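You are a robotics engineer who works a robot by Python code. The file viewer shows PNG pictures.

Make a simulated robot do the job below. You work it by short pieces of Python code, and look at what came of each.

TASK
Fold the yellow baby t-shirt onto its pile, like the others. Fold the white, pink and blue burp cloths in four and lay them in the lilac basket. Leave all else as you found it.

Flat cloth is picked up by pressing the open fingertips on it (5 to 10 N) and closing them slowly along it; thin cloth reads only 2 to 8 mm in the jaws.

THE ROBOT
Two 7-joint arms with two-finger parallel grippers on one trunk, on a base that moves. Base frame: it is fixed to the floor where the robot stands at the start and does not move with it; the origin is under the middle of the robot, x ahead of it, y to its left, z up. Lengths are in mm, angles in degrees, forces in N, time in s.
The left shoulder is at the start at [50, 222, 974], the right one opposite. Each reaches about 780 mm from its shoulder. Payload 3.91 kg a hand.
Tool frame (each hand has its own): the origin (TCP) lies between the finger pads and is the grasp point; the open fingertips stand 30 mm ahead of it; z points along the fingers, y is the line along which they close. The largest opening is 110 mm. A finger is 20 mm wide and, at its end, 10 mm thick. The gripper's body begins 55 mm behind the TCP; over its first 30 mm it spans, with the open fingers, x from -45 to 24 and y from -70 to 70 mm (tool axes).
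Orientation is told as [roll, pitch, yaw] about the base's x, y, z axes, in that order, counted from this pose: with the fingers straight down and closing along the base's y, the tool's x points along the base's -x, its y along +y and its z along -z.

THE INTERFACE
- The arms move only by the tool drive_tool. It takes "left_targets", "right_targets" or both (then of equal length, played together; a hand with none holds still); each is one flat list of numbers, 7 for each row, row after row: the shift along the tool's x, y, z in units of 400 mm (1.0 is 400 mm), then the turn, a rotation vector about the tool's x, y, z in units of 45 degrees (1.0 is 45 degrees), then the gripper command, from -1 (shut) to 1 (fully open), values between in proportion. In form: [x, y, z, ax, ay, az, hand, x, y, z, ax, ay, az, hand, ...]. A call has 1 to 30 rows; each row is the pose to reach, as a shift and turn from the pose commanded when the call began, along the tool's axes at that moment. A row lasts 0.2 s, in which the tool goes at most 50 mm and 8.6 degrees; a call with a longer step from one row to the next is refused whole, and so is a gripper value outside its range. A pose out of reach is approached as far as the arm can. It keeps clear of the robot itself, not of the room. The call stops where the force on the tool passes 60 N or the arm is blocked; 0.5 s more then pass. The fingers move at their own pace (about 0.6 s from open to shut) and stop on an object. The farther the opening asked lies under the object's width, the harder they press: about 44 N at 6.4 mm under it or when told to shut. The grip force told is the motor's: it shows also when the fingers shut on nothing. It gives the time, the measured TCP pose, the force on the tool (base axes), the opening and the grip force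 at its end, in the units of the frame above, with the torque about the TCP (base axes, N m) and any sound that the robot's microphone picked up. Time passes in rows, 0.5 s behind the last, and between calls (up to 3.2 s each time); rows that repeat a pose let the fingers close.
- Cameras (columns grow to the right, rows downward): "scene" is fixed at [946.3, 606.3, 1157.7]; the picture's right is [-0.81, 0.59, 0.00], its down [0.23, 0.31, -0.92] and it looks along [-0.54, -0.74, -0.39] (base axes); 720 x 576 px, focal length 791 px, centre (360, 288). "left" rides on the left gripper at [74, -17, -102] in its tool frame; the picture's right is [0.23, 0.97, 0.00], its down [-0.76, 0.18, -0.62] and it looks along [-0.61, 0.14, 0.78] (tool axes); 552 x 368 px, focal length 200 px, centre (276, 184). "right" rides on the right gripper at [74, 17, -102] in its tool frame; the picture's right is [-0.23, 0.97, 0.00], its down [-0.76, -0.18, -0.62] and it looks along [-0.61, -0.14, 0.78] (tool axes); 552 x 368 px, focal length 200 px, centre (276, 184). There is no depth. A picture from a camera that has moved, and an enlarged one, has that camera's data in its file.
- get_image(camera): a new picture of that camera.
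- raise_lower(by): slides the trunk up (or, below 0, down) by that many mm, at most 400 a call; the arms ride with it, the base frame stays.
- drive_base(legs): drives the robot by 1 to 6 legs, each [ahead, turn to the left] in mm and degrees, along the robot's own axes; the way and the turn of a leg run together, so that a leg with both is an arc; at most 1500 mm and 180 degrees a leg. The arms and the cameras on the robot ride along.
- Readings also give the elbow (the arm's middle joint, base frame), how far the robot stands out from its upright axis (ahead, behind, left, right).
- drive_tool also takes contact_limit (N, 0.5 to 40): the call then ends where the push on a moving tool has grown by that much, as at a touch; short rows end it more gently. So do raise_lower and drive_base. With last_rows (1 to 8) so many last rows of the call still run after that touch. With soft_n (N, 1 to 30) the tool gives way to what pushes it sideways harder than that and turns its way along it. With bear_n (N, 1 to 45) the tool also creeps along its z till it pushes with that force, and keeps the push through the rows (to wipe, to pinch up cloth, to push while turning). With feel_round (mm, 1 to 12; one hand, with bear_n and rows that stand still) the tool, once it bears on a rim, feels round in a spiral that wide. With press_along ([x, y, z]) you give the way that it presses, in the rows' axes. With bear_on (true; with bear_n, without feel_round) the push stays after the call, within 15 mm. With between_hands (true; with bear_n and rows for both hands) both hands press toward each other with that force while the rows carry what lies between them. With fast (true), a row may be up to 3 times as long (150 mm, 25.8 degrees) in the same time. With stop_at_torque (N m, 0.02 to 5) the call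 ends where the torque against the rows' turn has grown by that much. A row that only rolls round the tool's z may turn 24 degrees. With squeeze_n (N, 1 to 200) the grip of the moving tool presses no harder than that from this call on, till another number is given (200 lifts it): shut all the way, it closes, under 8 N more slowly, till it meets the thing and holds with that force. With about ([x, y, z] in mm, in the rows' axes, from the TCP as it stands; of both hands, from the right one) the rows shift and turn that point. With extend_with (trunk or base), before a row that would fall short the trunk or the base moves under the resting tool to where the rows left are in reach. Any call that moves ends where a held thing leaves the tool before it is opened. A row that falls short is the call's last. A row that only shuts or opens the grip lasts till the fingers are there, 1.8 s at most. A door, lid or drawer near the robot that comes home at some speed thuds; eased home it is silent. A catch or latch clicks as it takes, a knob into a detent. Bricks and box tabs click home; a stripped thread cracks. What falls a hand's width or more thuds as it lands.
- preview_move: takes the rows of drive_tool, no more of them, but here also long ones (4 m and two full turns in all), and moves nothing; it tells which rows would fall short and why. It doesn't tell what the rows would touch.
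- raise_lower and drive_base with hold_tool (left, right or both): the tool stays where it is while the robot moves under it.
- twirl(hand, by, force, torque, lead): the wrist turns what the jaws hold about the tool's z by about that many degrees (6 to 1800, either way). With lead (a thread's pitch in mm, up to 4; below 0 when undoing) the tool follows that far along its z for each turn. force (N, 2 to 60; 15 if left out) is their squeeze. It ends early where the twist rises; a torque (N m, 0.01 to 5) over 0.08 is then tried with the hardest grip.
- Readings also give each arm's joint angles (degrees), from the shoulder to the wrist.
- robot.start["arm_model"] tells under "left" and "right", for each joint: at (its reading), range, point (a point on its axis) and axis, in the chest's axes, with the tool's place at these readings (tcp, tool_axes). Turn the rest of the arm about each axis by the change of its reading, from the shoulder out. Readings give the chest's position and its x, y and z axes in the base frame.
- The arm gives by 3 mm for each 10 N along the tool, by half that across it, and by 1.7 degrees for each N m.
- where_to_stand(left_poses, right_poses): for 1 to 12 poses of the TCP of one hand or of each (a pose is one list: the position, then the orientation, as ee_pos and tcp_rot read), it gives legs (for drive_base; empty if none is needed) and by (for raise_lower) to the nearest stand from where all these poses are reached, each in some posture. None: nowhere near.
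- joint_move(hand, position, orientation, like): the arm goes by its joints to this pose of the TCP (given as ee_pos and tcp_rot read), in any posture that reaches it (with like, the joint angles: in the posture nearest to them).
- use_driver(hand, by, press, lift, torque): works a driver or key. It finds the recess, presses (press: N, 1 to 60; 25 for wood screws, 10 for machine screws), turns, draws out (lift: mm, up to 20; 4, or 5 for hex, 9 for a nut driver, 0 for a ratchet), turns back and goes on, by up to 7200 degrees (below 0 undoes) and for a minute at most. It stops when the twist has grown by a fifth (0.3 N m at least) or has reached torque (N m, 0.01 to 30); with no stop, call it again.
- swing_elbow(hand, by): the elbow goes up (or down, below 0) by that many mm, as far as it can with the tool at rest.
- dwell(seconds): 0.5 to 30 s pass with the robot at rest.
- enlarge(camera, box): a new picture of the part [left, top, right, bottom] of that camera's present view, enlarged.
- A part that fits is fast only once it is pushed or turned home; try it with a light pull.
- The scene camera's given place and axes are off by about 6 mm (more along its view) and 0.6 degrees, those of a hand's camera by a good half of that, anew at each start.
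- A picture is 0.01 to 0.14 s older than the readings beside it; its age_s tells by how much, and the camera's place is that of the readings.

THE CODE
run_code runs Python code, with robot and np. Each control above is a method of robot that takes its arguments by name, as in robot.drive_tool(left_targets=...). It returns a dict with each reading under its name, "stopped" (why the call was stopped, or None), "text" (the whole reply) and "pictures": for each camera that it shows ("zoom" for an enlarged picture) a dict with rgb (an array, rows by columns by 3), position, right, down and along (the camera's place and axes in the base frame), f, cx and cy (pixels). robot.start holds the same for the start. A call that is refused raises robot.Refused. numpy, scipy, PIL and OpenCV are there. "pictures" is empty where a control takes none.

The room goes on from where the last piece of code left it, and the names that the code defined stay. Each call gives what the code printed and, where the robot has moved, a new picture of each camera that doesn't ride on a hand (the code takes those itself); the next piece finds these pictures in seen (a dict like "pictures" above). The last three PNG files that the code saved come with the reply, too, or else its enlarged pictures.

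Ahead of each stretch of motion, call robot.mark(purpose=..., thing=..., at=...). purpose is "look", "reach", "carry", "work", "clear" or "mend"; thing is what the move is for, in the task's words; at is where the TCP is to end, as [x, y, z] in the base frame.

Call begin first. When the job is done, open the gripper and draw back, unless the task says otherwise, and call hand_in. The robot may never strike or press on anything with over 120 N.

Request:
begin()

```text
The code runs in /workdir/runs/start0.
t: 0.0
left_ee_pos: [462.4, 260.1, 980.7]
left_tcp_rot: [0.1, -0.1, 0.0]
left_contact_force: [0.0, 0.0, 0.0]
left_ft_torque: [0.0, 0.0, 0.0]
left_opening: 110.0
left_gripper_force: 0.0
left_joint angles: [132.2, 43.8, -115.5, 85.2, 118.5, -98.1, 36.7]
left_elbow: [224.0, 415.0, 1121.0]
right_ee_pos: [388.1, -110.6, 983.8]
right_tcp_rot: [0.0, 0.0, -0.1]
right_contact_force: [0.0, 0.0, 0.0]
right_ft_torque: [0.0, 0.0, 0.0]
right_opening: 110.0
right_gripper_force: 0.0
right_joint angles: [124.9, 32.8, -95.6, 99.7, -58.7, 98.2, -112.2]
right_elbow: [265.0, -367.0, 1122.0]
trunk travel left (down, up): [-216.0, 266.0]
robot x, y, heading: [-2.1, 2.8, -0.1]
stands out: [510.0, 290.0, 490.0, 430.0]
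chest position: [0.0, 0.0, 974.3]
chest axes: [[1.0, 0.0, 0.0], [0.0, 1.0, 0.0], [0.0, 0.0, 1.0]]
at 0 s; pictures: scene
```

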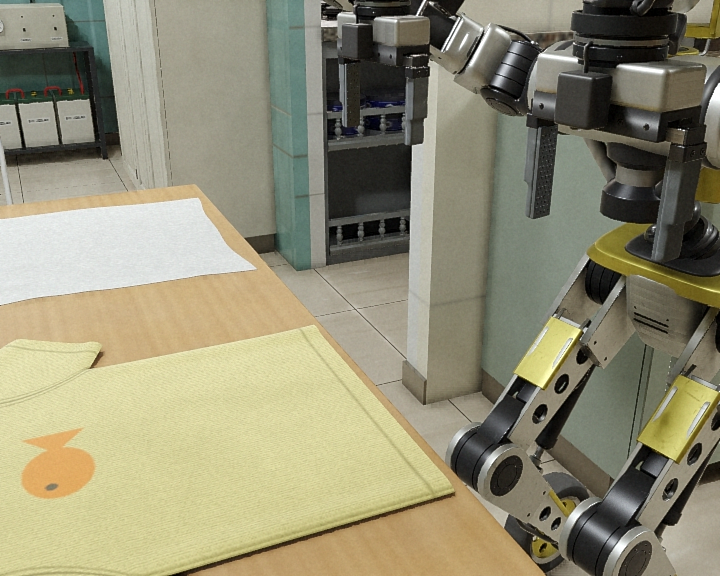

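```python
from PIL import Image
import pprint
print(robot.start.keys())
pprint.pprint(robot.start['arm_model'])
def save(p,name,scale=1):
    im=Image.fromarray(np.asarray(p['rgb']).astype(np.uint8))
    if scale!=1: im=im.resize((int(im.width*scale),int(im.height*scale)),Image.LANCZOS)
    im.save(name)
L=robot.get_image(camera='left'); R=robot.get_image(camera='right')
print(L.keys()); print(L['text'])
pl=L['pictures']['left']; pr=R['pictures']['right']
for p in (pl,pr): print({k:v for k,v in p.items() if k!='rgb'})
save(pl,'l.png',2); save(pr,'r.png',2)
```

```text
dict_keys(['stopped', 'text', 't', 'left_ee_pos', 'left_tcp_rot', 'left_contact_force', 'left_ft_torque', 'left_opening', 'left_gripper_force', 'left_joint angles', 'left_elbow', 'right_ee_pos', 'right_tcp_rot', 'right_contact_force', 'right_ft_torque', 'right_opening', 'right_gripper_force', 'right_joint angles', 'right_elbow', 'trunk travel left (down, up)', 'robot x, y, heading', 'stands out', 'chest position', 'chest axes', 'pictures', 'arm_model'])
{'left': {'at': [132.21, 43.81, -115.5, 85.23, 118.54, -98.1, 36.67],
          'axis': [[0.0, -1.0, 0.0],
                   [-0.6719, 0.0, 0.7407],
                   [-0.5345, -0.6923, -0.4848],
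                   [0.3857, 0.3107, -0.8688],
                   [-0.7939, 0.5915, -0.1409],
                   [-0.5972, -0.8021, -0.002],
                   [-0.0012, -0.0016, 1.0]],
          'point': [[50.0, 157.8, 0.0],
                    [50.0, 222.2, 0.0],
                    [97.7, 284.0, 43.3],
                    [224.1, 415.2, 146.3],
                    [306.7, 375.6, 168.8],
                    [462.1, 259.8, 196.4],
                    [462.2, 259.9, 141.4]],
          'range': [[-66.0, 170.0],
                    [-23.0, 147.0],
                    [-147.0, 147.0],
                    [2.0, 144.0],
                    [-164.0, 164.0],
                    [-115.0, 115.0],
                    [-172.0, 172.0]],
          'slides': [False, False, False, False, False, False, False],
          'tcp': [462.4, 260.1, 6.4],
          'tool_axes': [[-1.0, 0.0, -0.0012],
                        [0.0, 1.0, 0.0016],
                        [0.0012, 0.0016, -1.0]]},
 'right': {'at': [124.95, 32.8, -95.64, 99.73, -58.75, 98.22, -112.18],
           'axis': [[0.0, -1.0, 0.0],
                    [0.5728, 0.0, -0.8197],
                    [0.689, -0.5417, 0.4815],
                    [-0.5264, 0.0826, 0.8462],
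                    [0.3745, 0.9161, 0.1435],
                    [-0.9257, 0.3784, 0.0003],
                    [-0.0001, 0.0006, -1.0]],
           'point': [[50.0, -157.8, 0.0],
                     [50.0, -222.2, 0.0],
                     [111.5, -270.6, 43.0],
                     [265.0, -366.7, 147.9],
                     [314.8, -290.1, 171.4],
                     [388.1, -110.7, 199.5],
                     [388.1, -110.7, 144.5]],
           'range': [[-66.0, 170.0],
                     [-23.0, 147.0],
                     [-147.0, 147.0],
                     [2.0, 144.0],
                     [-164.0, 164.0],
                     [-115.0, 115.0],
                     [-172.0, 172.0]],
           'slides': [False, False, False, False, False, False, False],
           'tcp': [388.1, -110.6, 9.5],
           'tool_axes': [[-1.0, 0.0009, 0.0001],
                         [0.0009, 1.0, 0.0006],
                         [-0.0001, 0.0006, -1.0]]}}
dict_keys(['stopped', 'text', 'taken', 'pictures'])
taken
{'position': array([ 387.7,  242.6, 1082.3]), 'right': array([-0.2268,  0.9739,  0.0011]), 'down': array([0.7609, 0.1765, 0.6244]), 'along': array([ 0.6079,  0.1425, -0.7811]), 'f': 200.3, 'cx': 276.0, 'cy': 184.0, 'age_s': 0.101}
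{'position': array([ 314.1,  -93.9, 1084.5]), 'right': array([2.284e-01, 9.735e-01, 6.000e-04]), 'down': array([ 0.7614, -0.1789,  0.6231]), 'along': array([ 0.6067, -0.142 , -0.7822]), 'f': 200.3, 'cx': 276.0, 'cy': 184.0, 'age_s': 0.094}
at 0 s; pictures: l.png, r.png
```

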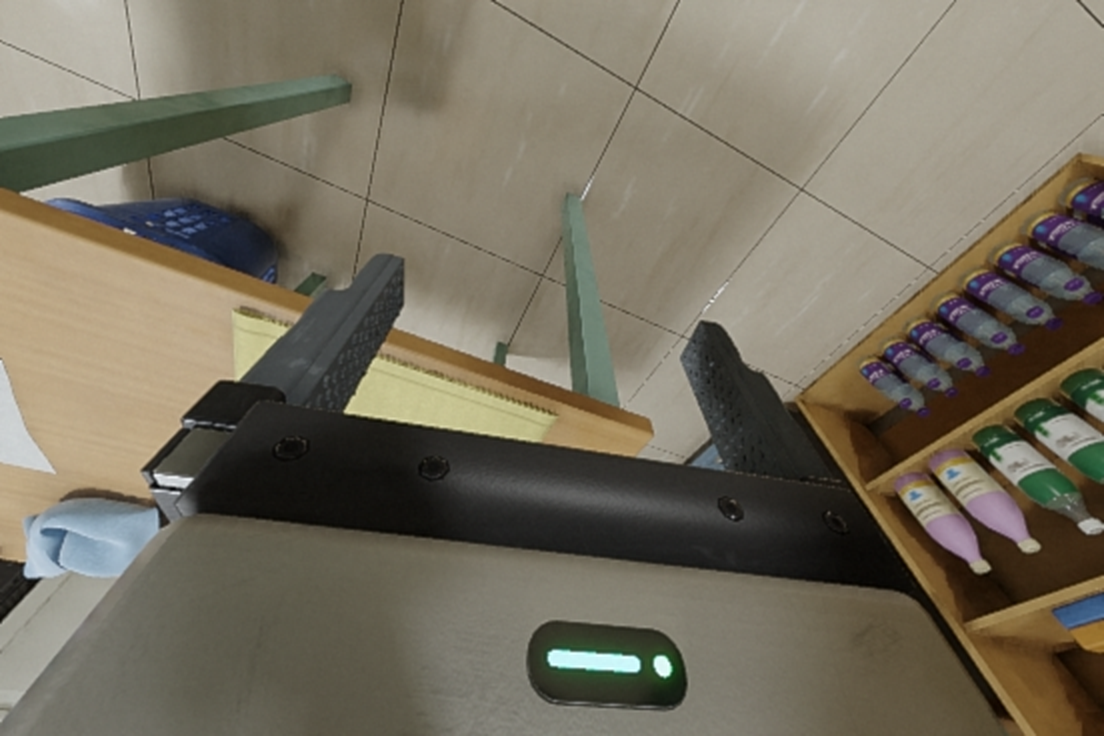

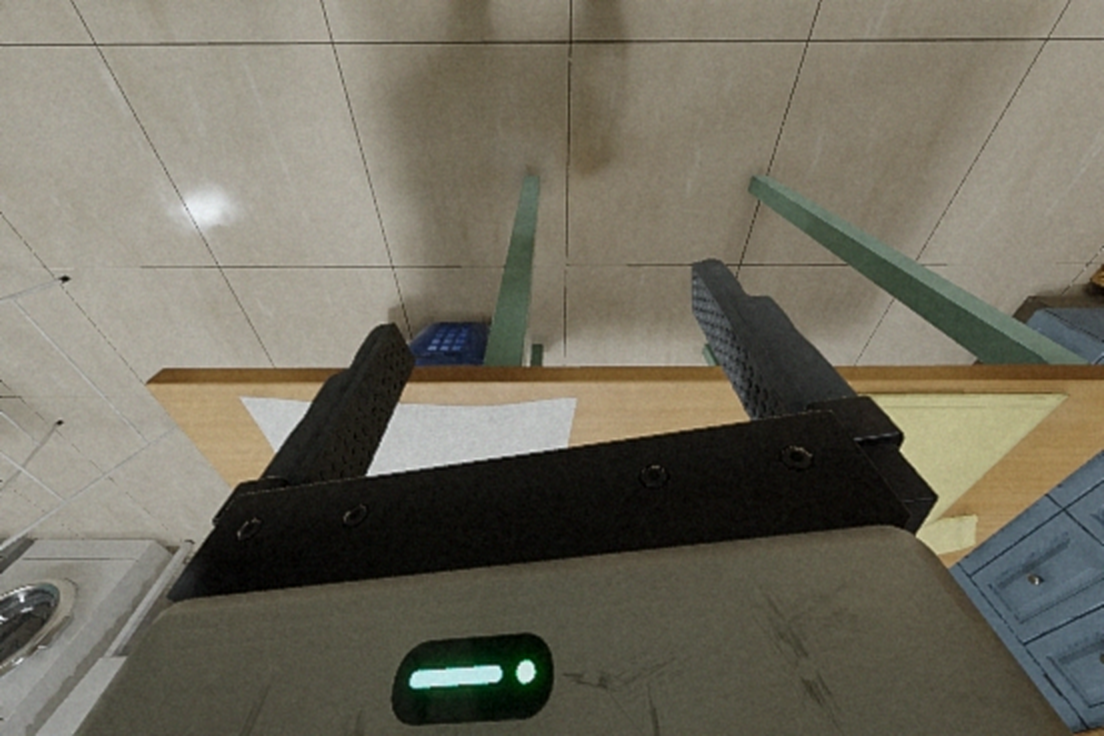

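```python
from scipy.spatial.transform import Rotation as Rot
import cv2
def ray(p,u,v):
    d=np.array(p['along'])+np.array(p['right'])*(u-p['cx'])/p['f']+np.array(p['down'])*(v-p['cy'])/p['f']
    return np.array(p['position'],float), d/np.linalg.norm(d)
def tri(*obs):
    A=np.zeros((3,3)); b=np.zeros(3); rs=[]
    for p,u,v in obs:
        o,d=ray(p,u,v); M=np.eye(3)-np.outer(d,d); A+=M; b+=M@o; rs.append((o,M))
    x=np.linalg.solve(A,b)
    return x.round(1),[round(float(np.linalg.norm(M@(x-o))),1) for o,M in rs]
def onz(p,u,v,z):
    o,d=ray(p,u,v); return (o+d*(z-o[2])/d[2]).round(1)
def proj(p,X):
    X=np.asarray(X,float)-np.array(p['position'])
    zc=X@np.array(p['along'])
    return np.stack([p['cx']+p['f']*(X@np.array(p['right']))/zc,p['cy']+p['f']*(X@np.array(p['down']))/zc],-1)
ps=robot.start['pictures']['scene']
print({k:v for k,v in ps.items() if k!='rgb'})
print('hem R',tri((ps,315,325),(pl,233/2,308/2)))
print('hem L',tri((ps,453,492),(pl,558/2,415/2),(pr,1068/2,394/2)))
print('white near L',tri((ps,256,269),(pr,577/2,398/2)))
print('white near R',tri((ps,198,198),(pr,241/2,397/2)))
print('table corner',tri((ps,195,184),(pr,147/2,383/2)))
```

```text
{'position': array([ 946.3,  606.3, 1157.7]), 'right': array([-0.807 ,  0.5905,  0.    ]), 'down': array([ 0.2294,  0.3136, -0.9214]), 'along': array([-0.5441, -0.7436, -0.3885]), 'f': 791.3, 'cx': 360.0, 'cy': 288.0, 'age_s': 0.113}
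hem R (array([584.6,  48.1, 834.5]), [6.8, 6.8])
hem L (array([643.7, 298.7, 826.2]), [4.9, 9.4, 7.6])
white near L (array([ 550.9, -128.2,  830.8]), [2.6, 2.6])
white near R (array([ 484.7, -413. ,  831.8]), [5.0, 5.0])
table corner (array([ 454.9, -484.1,  830.3]), [6.7, 6.7])
at 0 s; pictures: none, as the robot has not moved
```

```python
import time
R0=np.diag([-1.,1,-1])
def rpy2R(r): return Rot.from_euler('xyz',r,degrees=True).as_matrix()@R0
def R2rpy(R): return Rot.from_matrix(R@R0.T).as_euler('xyz',degrees=True)
S=dict(robot.start)
def upd(r):
    for k,v in r.items():
        if k not in('pictures','text'): S[k]=v
    return r
def pose(h): return np.array(S[h+'_ee_pos'],float), rpy2R(S[h+'_tcp_rot'])
def g2c(mm): return float(np.clip(mm/55-1,-1,1))
GR={'left':110.,'right':110.}
def rows_from(h,poses,base=None):
    p0,Ra=pose(h) if base is None else base
    out=[]
    for p,R,g in poses:
        out+=list(Ra.T@(np.asarray(p)-p0)/400)+list(Rot.from_matrix(Ra.T@R).as_rotvec(degrees=True)/45)+[g2c(g)]
    return [float(x) for x in out]
def slerp(Ra,Rb,t): return Ra@Rot.from_rotvec(Rot.from_matrix(Ra.T@Rb).as_rotvec()*t).as_matrix()
def angle(Ra,Rb): return np.degrees(Rot.from_matrix(Ra.T@Rb).magnitude())
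def line(h,p,R,g,n):
    p0,Ra=pose(h); g0=GR[h]
    out=[]
    for i in range(1,n+1):
        t=i/n; s=0.5*t+0.5*(3*t*t-2*t**3)
        out.append((p0+(np.asarray(p)-p0)*s,slerp(Ra,R,s),g0+(g-g0)*s))
    return out
def nrows(h,p,R,v=45,w=8):
    p0,Ra=pose(h)
    return max(1,int(np.ceil(1.25*max(np.linalg.norm(np.asarray(p)-p0)/v,angle(Ra,R)/w))))
def show(r=None):
    if r is not None and r.get('stopped'): print('STOPPED:',r['stopped'])
    for h in('left','right'):
        print(h,S[h+'_ee_pos'],S[h+'_tcp_rot'],'F',S[h+'_contact_force'],'open',S[h+'_opening'],'gf',S[h+'_gripper_force'],'J',S[h+'_joint angles'],'elb',S[h+'_elbow'])
    print('t',S['t'],'base',S['robot x, y, heading'],'chest',S['chest position'],'out',S['stands out'])
def play(left=None,right=None,**kw):
    a={}
    if left is not None: a['left_targets']=rows_from('left',left)
    if right is not None: a['right_targets']=rows_from('right',right)
    r=upd(robot.drive_tool(**a,**kw))
    if left is not None: GR['left']=left[-1][2]
    if right is not None: GR['right']=right[-1][2]
    if r.get('stopped'): print('STOPPED:',r['stopped'])
    return r
def prev(left=None,right=None):
    a={}
    if left is not None: a['left_targets']=rows_from('left',left)
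    if right is not None: a['right_targets']=rows_from('right',right)
    r=robot.preview_move(**a); print(r['text']); return r
def pic(c): return robot.get_image(camera=c)['pictures'][c]
robot.mark(purpose='look',thing='table with the t-shirt, its pile, the burp cloths and the basket',at=[500,260,1210])
r=upd(robot.raise_lower(by=130)); show(r)
tl=(np.array([500,260,1210]),rpy2R([0,-30,-5])); tr=(np.array([450,-150,1210]),rpy2R([0,-30,-10]))
n=max(nrows('left',*tl),nrows('right',*tr))
lp=line('left',*tl,110,n); rp=line('right',*tr,110,n)
prev(lp,rp)
```

```text
left [462.5, 260.2, 1109.8] [0.1, -0.1, 0.0] F [0.2, 0.1, -1.5] open 110.0 gf 0.2 J [132.2, 43.9, -115.6, 85.3, 118.5, -98.0, 36.7] elb [224.0, 415.0, 1250.0]
right [388.2, -110.5, 1113.3] [0.0, 0.0, -0.1] F [0.6, -0.2, 0.9] open 110.0 gf 0.0 J [124.9, 32.8, -95.7, 99.8, -58.8, 98.2, -112.2] elb [265.0, -367.0, 1252.0]
t 2.2 base [-2.1, 2.8, -0.1] chest [0.1, -0.0, 1104.2] out [510.0, 290.0, 490.0, 430.0]
every row is in reach
at 2 s; pictures: scene
```

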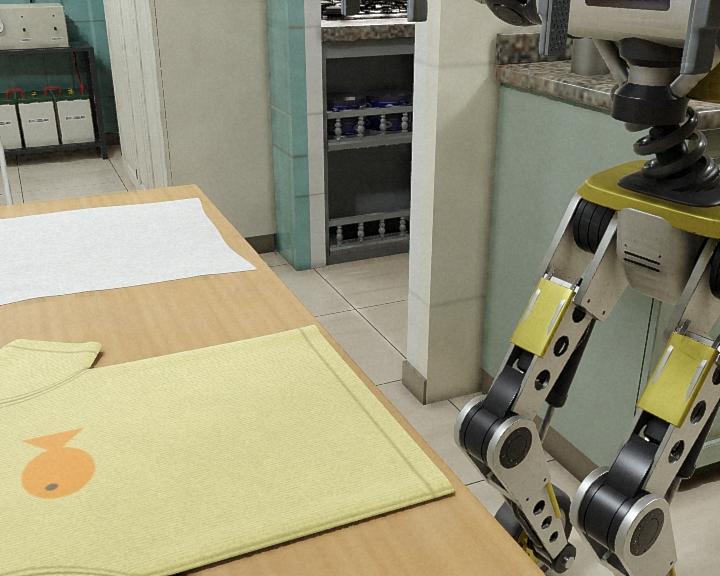

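```python
r=play(lp,rp); show(r)
pl1=pic('left'); pr1=pic('right')
def saver(p,name,scale=2):
    im=Image.fromarray(np.asarray(p['rgb']).astype(np.uint8)).rotate(180)
    im.resize((int(im.width*scale),int(im.height*scale)),Image.LANCZOS).save(name)
save(pl1,'l.png',2); save(pr1,'r.png',2)
```

```text
left [500.3, 259.4, 1211.6] [-0.1, -30.0, -4.9] F [-0.3, 0.7, -2.7] open 110.0 gf 0.0 J [140.9, 47.3, -109.9, 87.7, 106.4, -85.1, 33.1] elb [191.0, 428.0, 1267.0]
right [450.1, -150.4, 1211.0] [0.2, -29.7, -9.9] F [0.9, -0.3, 0.8] open 110.0 gf 0.1 J [136.2, 35.0, -96.2, 96.6, -78.3, 96.1, -110.6] elb [228.0, -377.0, 1286.0]
t 3.7 base [-2.1, 2.8, -0.1] chest [0.2, -0.2, 1103.9] out [530.0, 290.0, 500.0, 440.0]
at 4 s; pictures: scene, l.png, r.png
```

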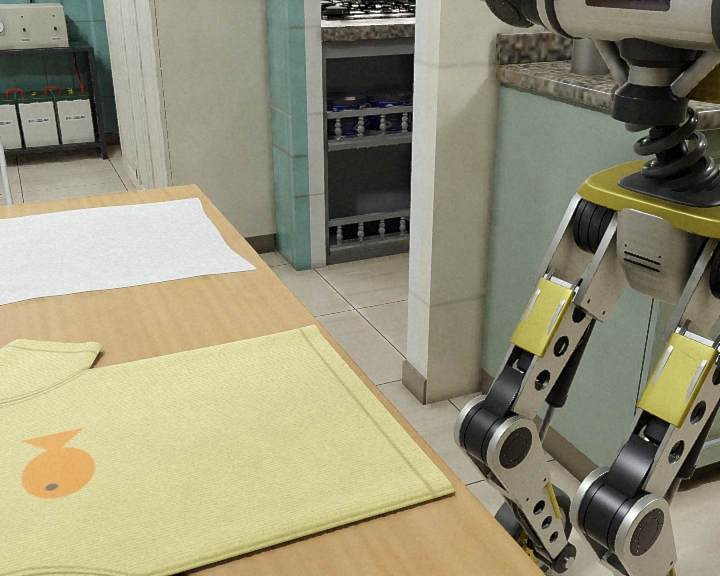

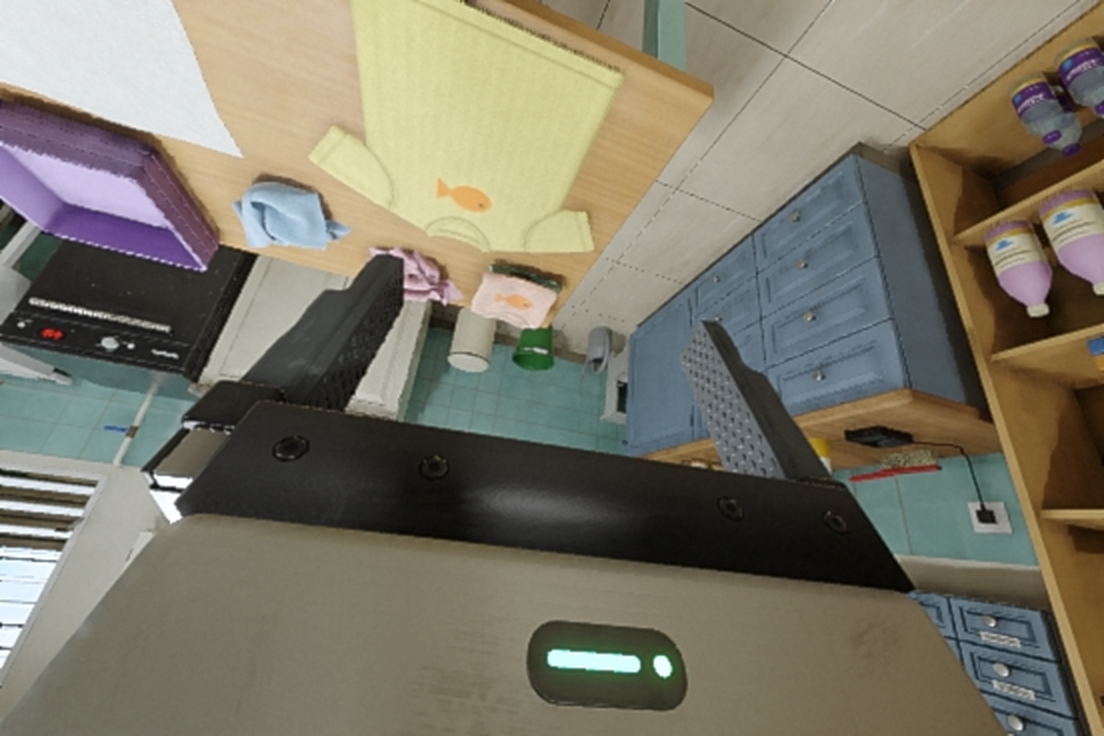

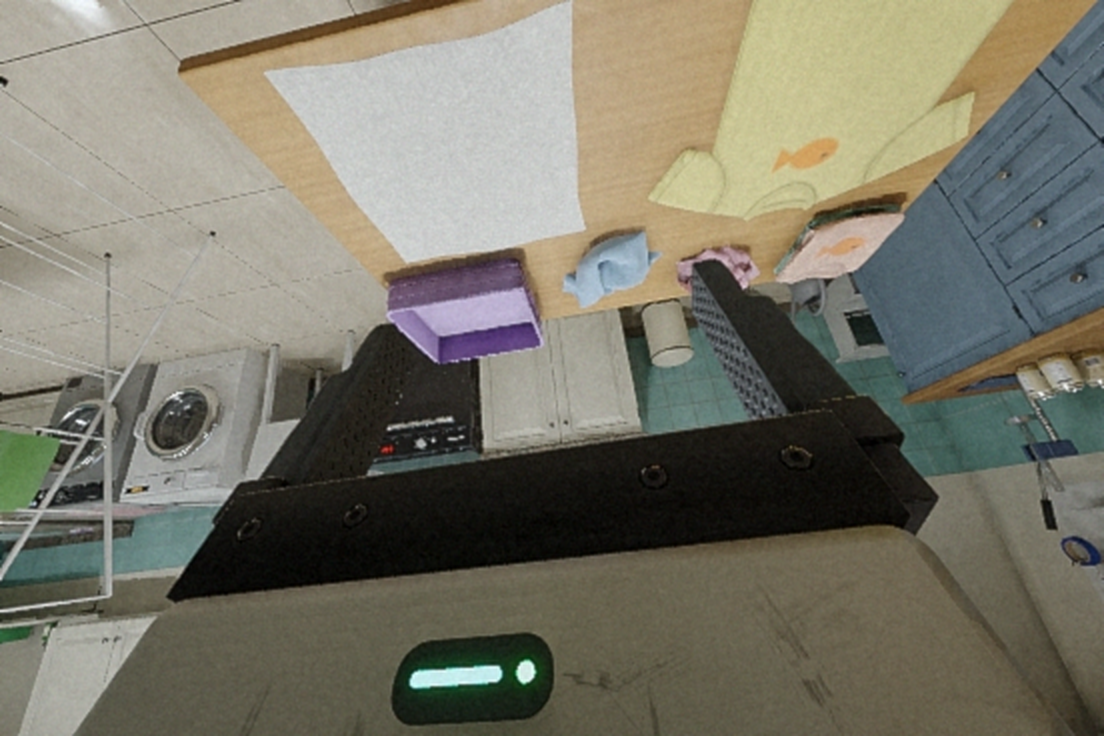

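```python
def enl(c,box):
    r=robot.enlarge(camera=c,box=[int(b) for b in box]); return r['pictures']['zoom']
zp=enl('left',[225,120,295,175]); print(zp['rgb'].shape,{k:v for k,v in zp.items() if k!='rgb'})
zp2=enl('right',[380,90,460,150])
saver(zp,'a.png',1.5); saver(zp2,'b.png',1.5)
def ortho(p,z,xr,yr,s=1.0,yaw=0,org=(0,0),grid=50):
    # picture: up = +x', left = +y'
    xs=np.arange(xr[1],xr[0],-1/s); ys=np.arange(yr[1],yr[0],-1/s)
    X,Y=np.meshgrid(xs,ys,indexing='ij')
    c,sn=np.cos(np.radians(yaw)),np.sin(np.radians(yaw))
    P=np.stack([org[0]+c*X-sn*Y,org[1]+sn*X+c*Y,np.full_like(X,z)],-1)
    uv=proj(p,P).astype(np.float32)
    zc=(P-np.array(p['position']))@np.array(p['along'])
    uv[zc<=0]=-10
    im=cv2.remap(np.asarray(p['rgb']).astype(np.uint8),uv[...,0]-0.5,uv[...,1]-0.5,cv2.INTER_CUBIC)
    im=np.ascontiguousarray(im)
    if grid:
        ov=im.copy()
        for x in np.arange(np.ceil(xr[0]/grid)*grid,xr[1],grid):
            v=int(round((xr[1]-x)*s)); cv2.line(ov,(0,v),(im.shape[1],v),(0,0,255),1)
        for y in np.arange(np.ceil(yr[0]/grid)*grid,yr[1],grid):
            u=int(round((yr[1]-y)*s)); cv2.line(ov,(u,0),(u,im.shape[0]),(0,0,255),1)
        im=cv2.addWeighted(ov,0.25,im,0.75,0)
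        for x in np.arange(np.ceil(xr[0]/grid)*grid,xr[1],grid):
            v=int(round((xr[1]-x)*s)); cv2.putText(im,str(int(x)),(2,v-2),0,0.4,(255,0,0),1)
        for y in np.arange(np.ceil(yr[0]/grid)*grid,yr[1],grid):
            u=int(round((yr[1]-y)*s)); cv2.putText(im,str(int(y)),(u+2,12),0,0.4,(255,0,0),1)
    return im
a=ortho(pl1,830,(400,1300),(-650,550),0.8); b=ortho(pr1,830,(400,1300),(-650,550),0.8)
Image.fromarray(np.vstack([a,b])).save('c.png')
```

```text
(368, 552, 3) {'position': array([ 383.9,  252.3, 1262.7]), 'right': array([-0.1113,  0.987 , -0.1156]), 'down': array([0.3629, 0.1487, 0.9199]), 'along': array([ 0.9251,  0.0604, -0.3748]), 'f': 1340.4, 'cx': 383.1, 'cy': 428.2, 'age_s': 0.12}
at 4 s; pictures: a.png, b.png, c.png
```

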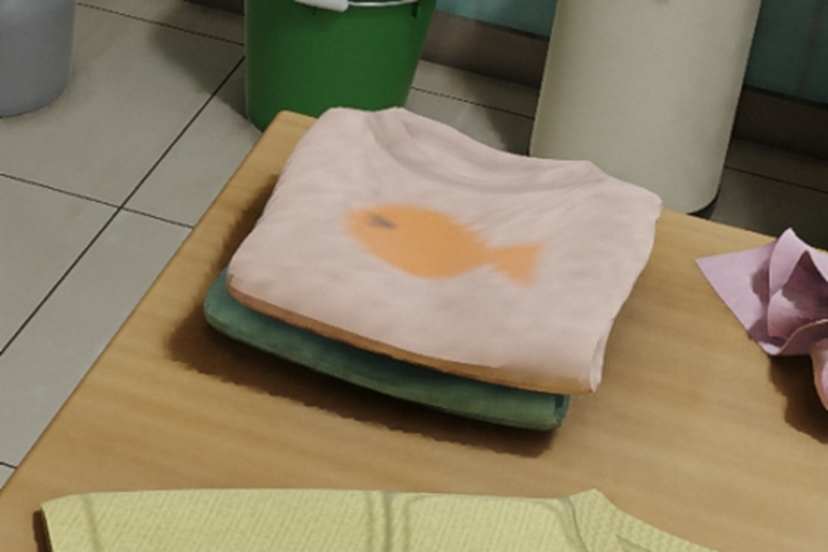

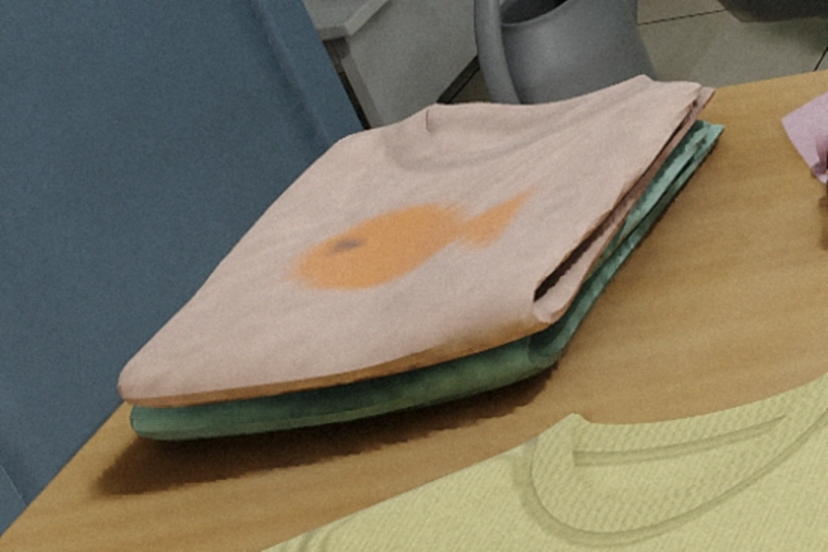

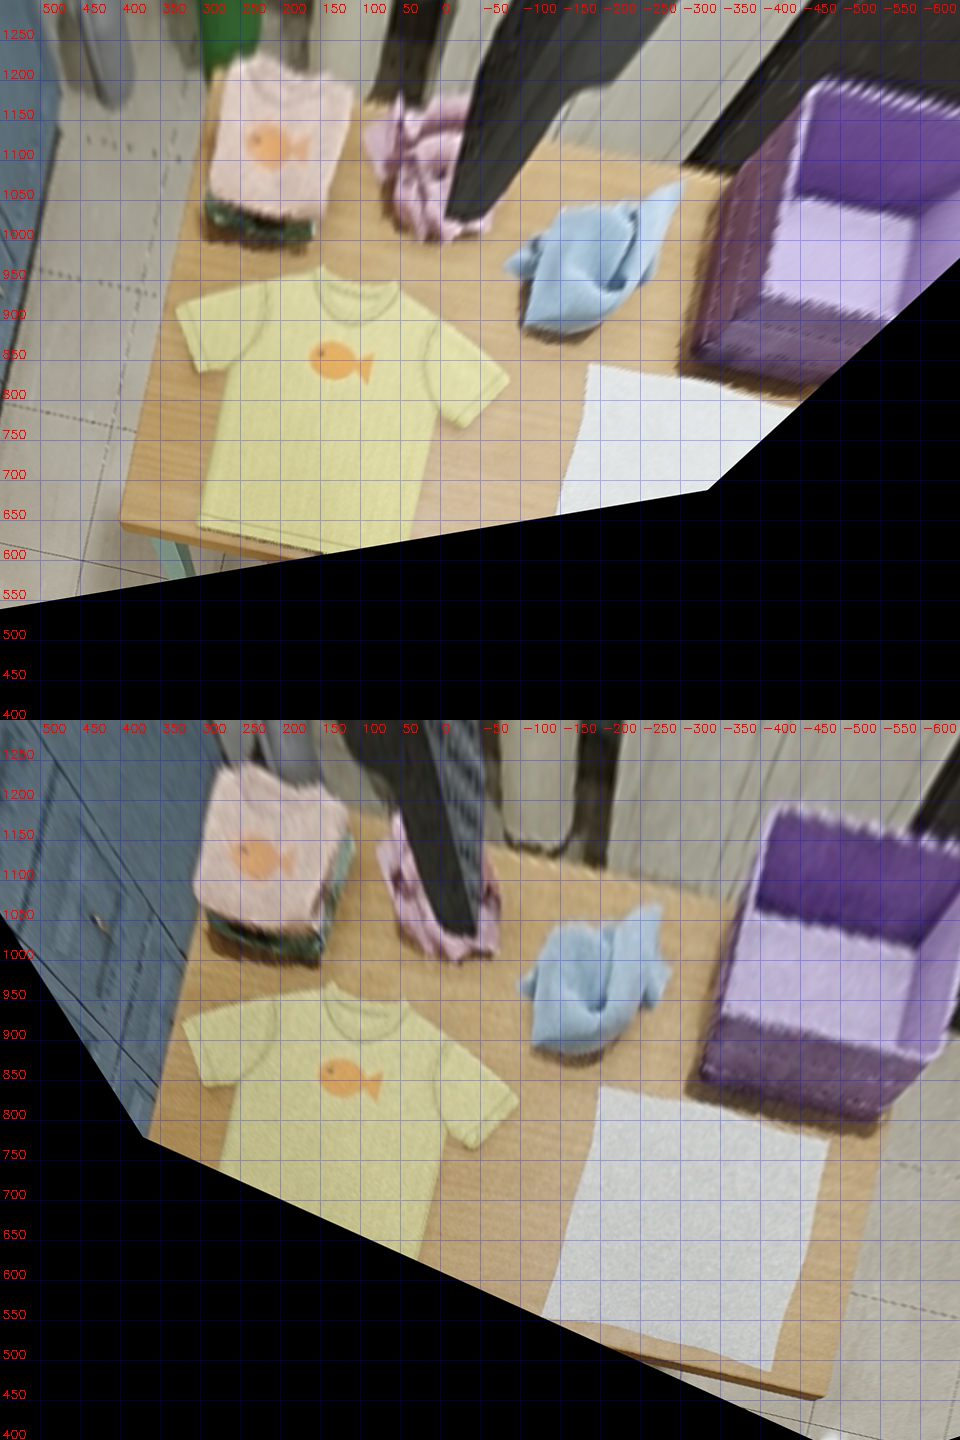

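```python
z1=enl('scene',[340,420,490,540]); save(z1,'a.png',1.2)
z2=enl('scene',[0,310,150,430]); save(z2,'b.png',1.2)
z3=enl('left',[105,80,245,170]); saver(z3,'c.png',2)
```

```text
at 4 s; pictures: a.png, b.png, c.png
```

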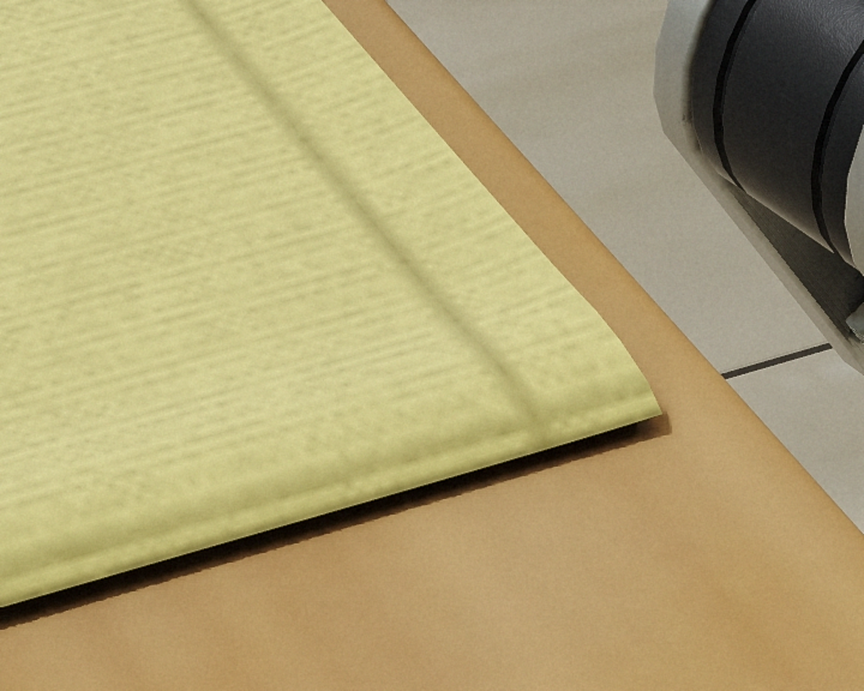

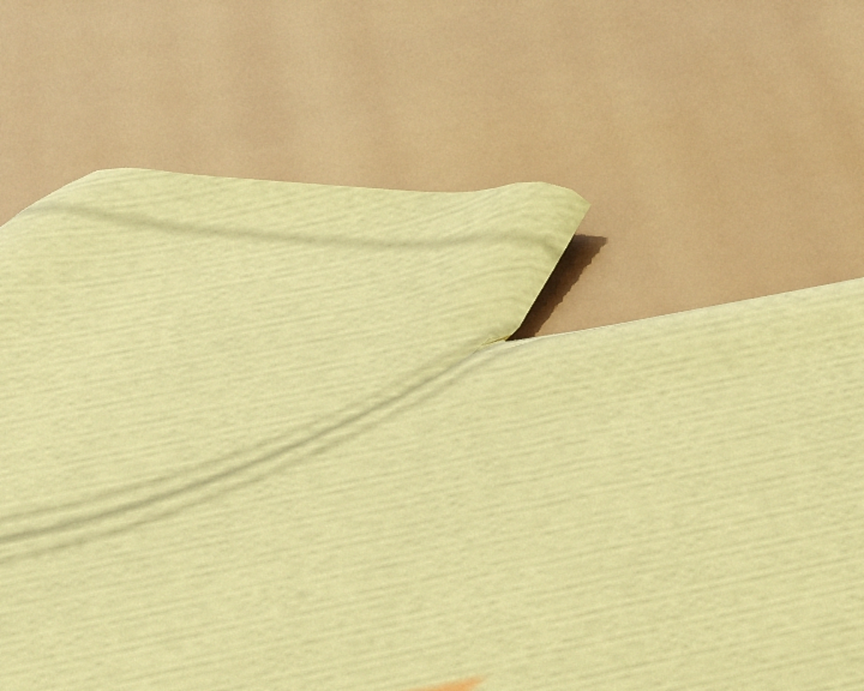

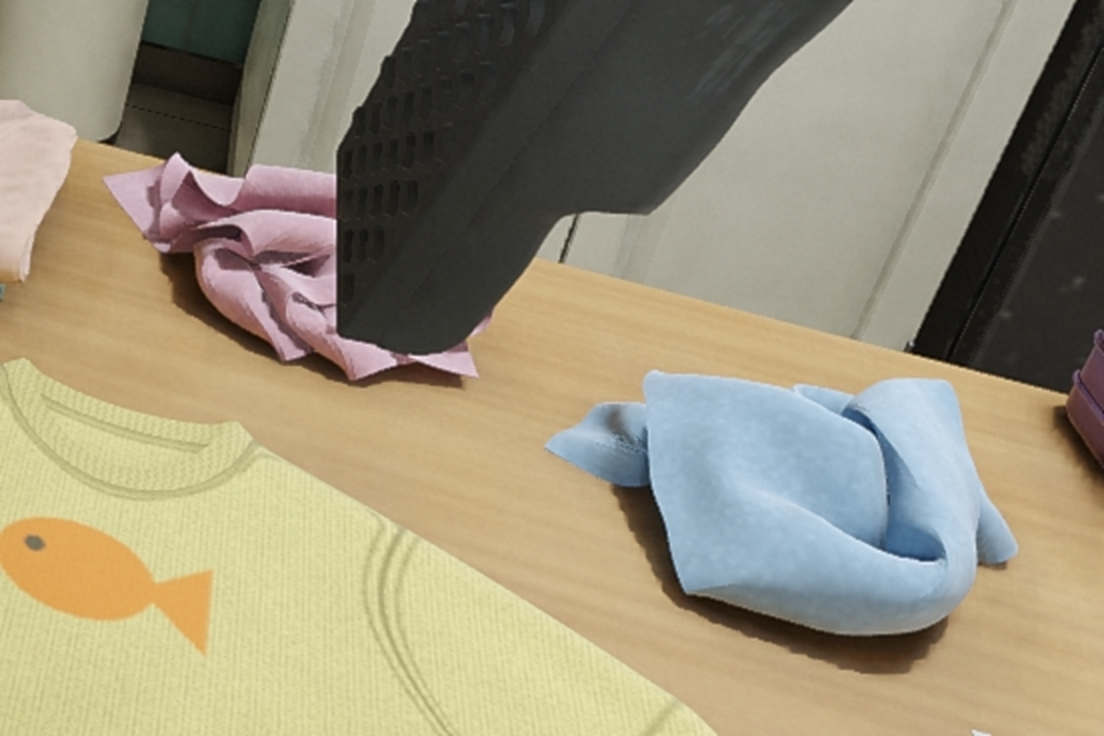

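```python
def tiles(c,box,nx,ny):
    out=[]
    xs=np.linspace(box[0],box[2],nx+1); ys=np.linspace(box[1],box[3],ny+1)
    for i in range(nx):
        for j in range(ny):
            out.append(enl(c,[max(0,xs[i]-2),max(0,ys[j]-2),min(552 if c!='scene' else 720,xs[i+1]+2),min(368 if c!='scene' else 576,ys[j+1]+2)]))
    return out
def hires(c,k=3,box=None):
    # one big sharp picture of a camera, stitched from enlargements
    p=pic(c); H,W=p['rgb'].shape[:2]
    if box is None: box=[0,0,W,H] if c=='scene' else [0,0,W,276]
    nx=int(np.ceil((box[2]-box[0])/(W/k))); ny=int(np.ceil((box[3]-box[1])/(H/k)))
    big=cv2.resize(np.asarray(p['rgb']).astype(np.uint8),(W*k,H*k),interpolation=cv2.INTER_CUBIC)
    q=dict(p); q['f']=p['f']*k; q['cx']=p['cx']*k; q['cy']=p['cy']*k
    U,V=np.meshgrid(np.arange(W*k)+0.5,np.arange(H*k)+0.5)
    for t in tiles(c,box,nx,ny):
        u=((U-q['cx'])/q['f']*t['f']+t['cx']-0.5).astype(np.float32); v=((V-q['cy'])/q['f']*t['f']+t['cy']-0.5).astype(np.float32)
        h,w=t['rgb'].shape[:2]; m=(u>=0.5)&(u<=w-1.5)&(v>=0.5)&(v<=h-1.5)
        im=cv2.remap(np.asarray(t['rgb']).astype(np.uint8),u,v,cv2.INTER_LINEAR)
        big[m]=im[m]
    q['rgb']=big
    return q
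t0=time.time()
HL=hires('left',4,[0,0,414,184]); HR=hires('right',4,[0,0,552,184]); print(time.time()-t0)
print(onz(HL,713*2,93*2,830),onz(HR,180*2,70*2,830))
Image.fromarray(HL['rgb'][:736,:1656]).save('a.png'); Image.fromarray(HR['rgb'][:736,300:2050]).save('b.png')
```

```text
5.424783945083618
[643.4 398.2 830. ] [ 453.7 -475.8  830. ]
at 4 s; pictures: a.png, b.png
```

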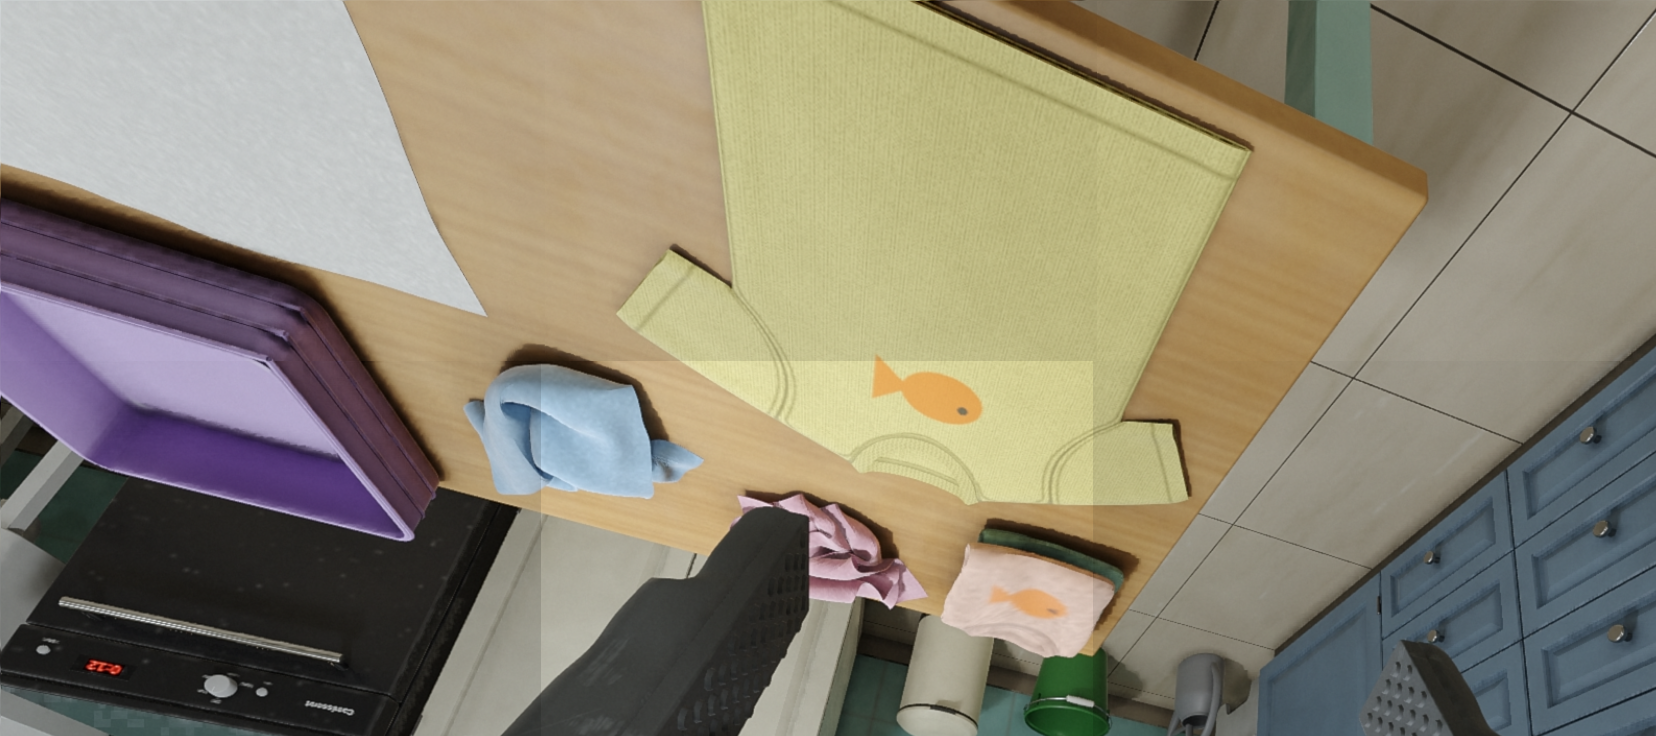

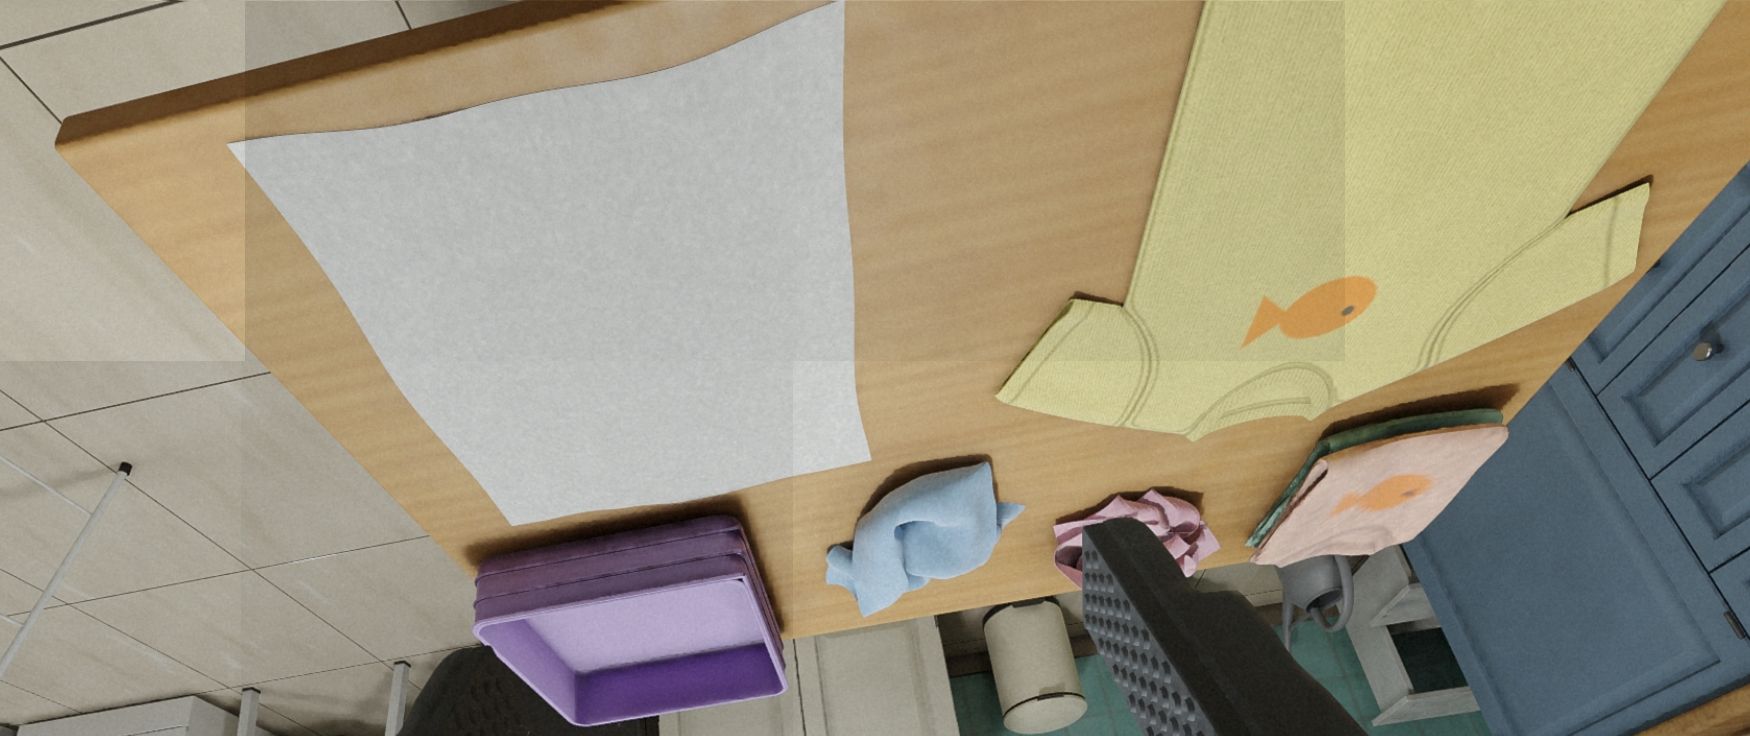

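```python
z1=enl('left',[270,10,330,50]); saver(z1,'a.png',2)
o=300
pts={'sleeveR tip top':((617,314),(996+o,398)),'sleeveR tip low':((670,251),(1072+o,299)),'armpitR':((733,288),(1125+o,306)),
'neckR':((860,473),(1193+o,441)),'neckL':((969,505),(1312+o,420)),'sleeveL top':((1188,498),(1636+o,268)),'sleeveL low':((1172,424),(1648+o,183)),'armpitL':((1122,421),(1567+o,217)),
'eye':((962,411),(1347+o,311)),'white farL':((487,317),(871+o,460)),
'pile nearR':((968,546),(1325+o,462)),'pile nearL':((1114,590),(1507+o,430)),'pile farR':((942,620),(1256+o,556)),'pile eye':((1055,611),(1411+o,493)),
'basket nearL':((270,362),(745+o,578)),'basket farL':((411,540),(786+o,692)),'basket farR':((100,468),(577+o,724)),'blue c1':((634,386),(989+o,463)),'blue c2':((703,461),(1025+o,507))}
P={}
for k,(a,b) in pts.items():
    P[k],e=tri((HL,*a),(HR,*b)); print(k,P[k],e)
c1=onz(HL,1427,198,830); c2=onz(HR,56+o,146,830); print(c1,c2,np.linalg.norm(c1-c2),np.degrees(np.arctan2(*(c1-c2)[:2])))
print(onz(HL,1092,657,830), onz(HL,1251,152,834))
```

```text
sleeveR tip top [838.9 -97.9 816.4] [1.1, 1.1]
sleeveR tip low [777.6 -37.9 815.7] [0.1, 0.1]
armpitR [798.7  -4.6 815.9] [0.8, 0.8]
neckR [973.1  49.6 813.5] [0.7, 0.7]
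neckL [995.2 144.  813.1] [1.9, 1.9]
sleeveL top [930.8 333.1 817.7] [2.4, 2.4]
sleeveL low [851.9 303.9 818. ] [3.1, 3.1]
armpitL [860.1 266.7 815.2] [2.8, 2.8]
eye [876.6 144.4 815.8] [1.8, 1.8]
white farL [ 864.7 -203.4  812.5] [0.9, 0.9]
pile nearR [1015.   147.6  843.4] [2.0, 2.0]
pile nearL [1046.9  287.3  844.8] [2.1, 2.1]
pile farR [1158.5  113.2  841.5] [1.6, 1.6]
pile eye [1103.4  233.1  845.6] [2.7, 2.7]
basket nearL [ 870.7 -327.   879.9] [0.6, 0.6]
basket farL [1097.7 -383.1  878.9] [1.1, 1.1]
basket farR [1059.3 -629.   871.3] [5.5, 5.5]
blue c1 [ 907.1 -114.4  818.2] [1.0, 1.0]
blue c2 [994.5 -93.3 811.5] [0.0, 0.0]
[649.  401.6 830. ] [ 454.5 -480.2  830. ] 902.9958416294063 12.438650824975243
[1215.2  281.2  830. ] [641.2 305.8 834. ]
at 4 s; pictures: a.png
```

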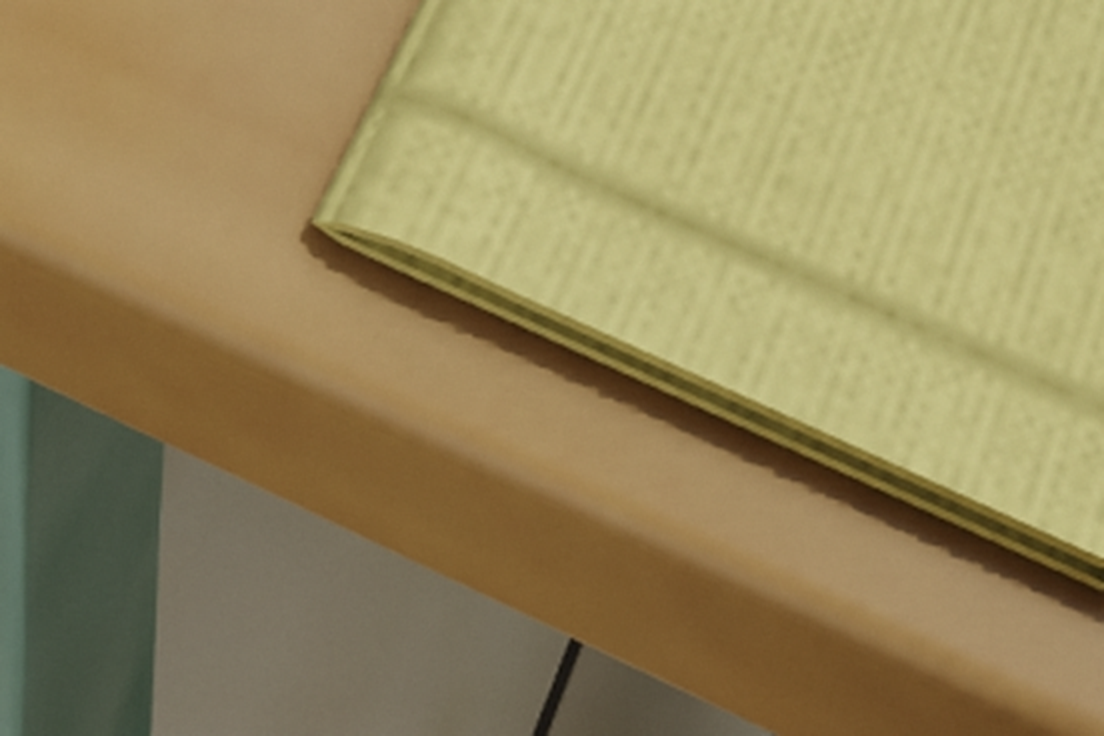

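```python
HS=hires('scene',2)
Image.fromarray(HS['rgb']).save('a.png')
Image.fromarray(cv2.resize(pl['rgb'][90:300,0:340],None,fx=4,fy=4,interpolation=cv2.INTER_CUBIC)).save('b.png')
Image.fromarray(cv2.resize(pr['rgb'][160:300,50:552],None,fx=3,fy=3,interpolation=cv2.INTER_CUBIC)).save('c.png')
```

```text
at 4 s; pictures: a.png, b.png, c.png
```

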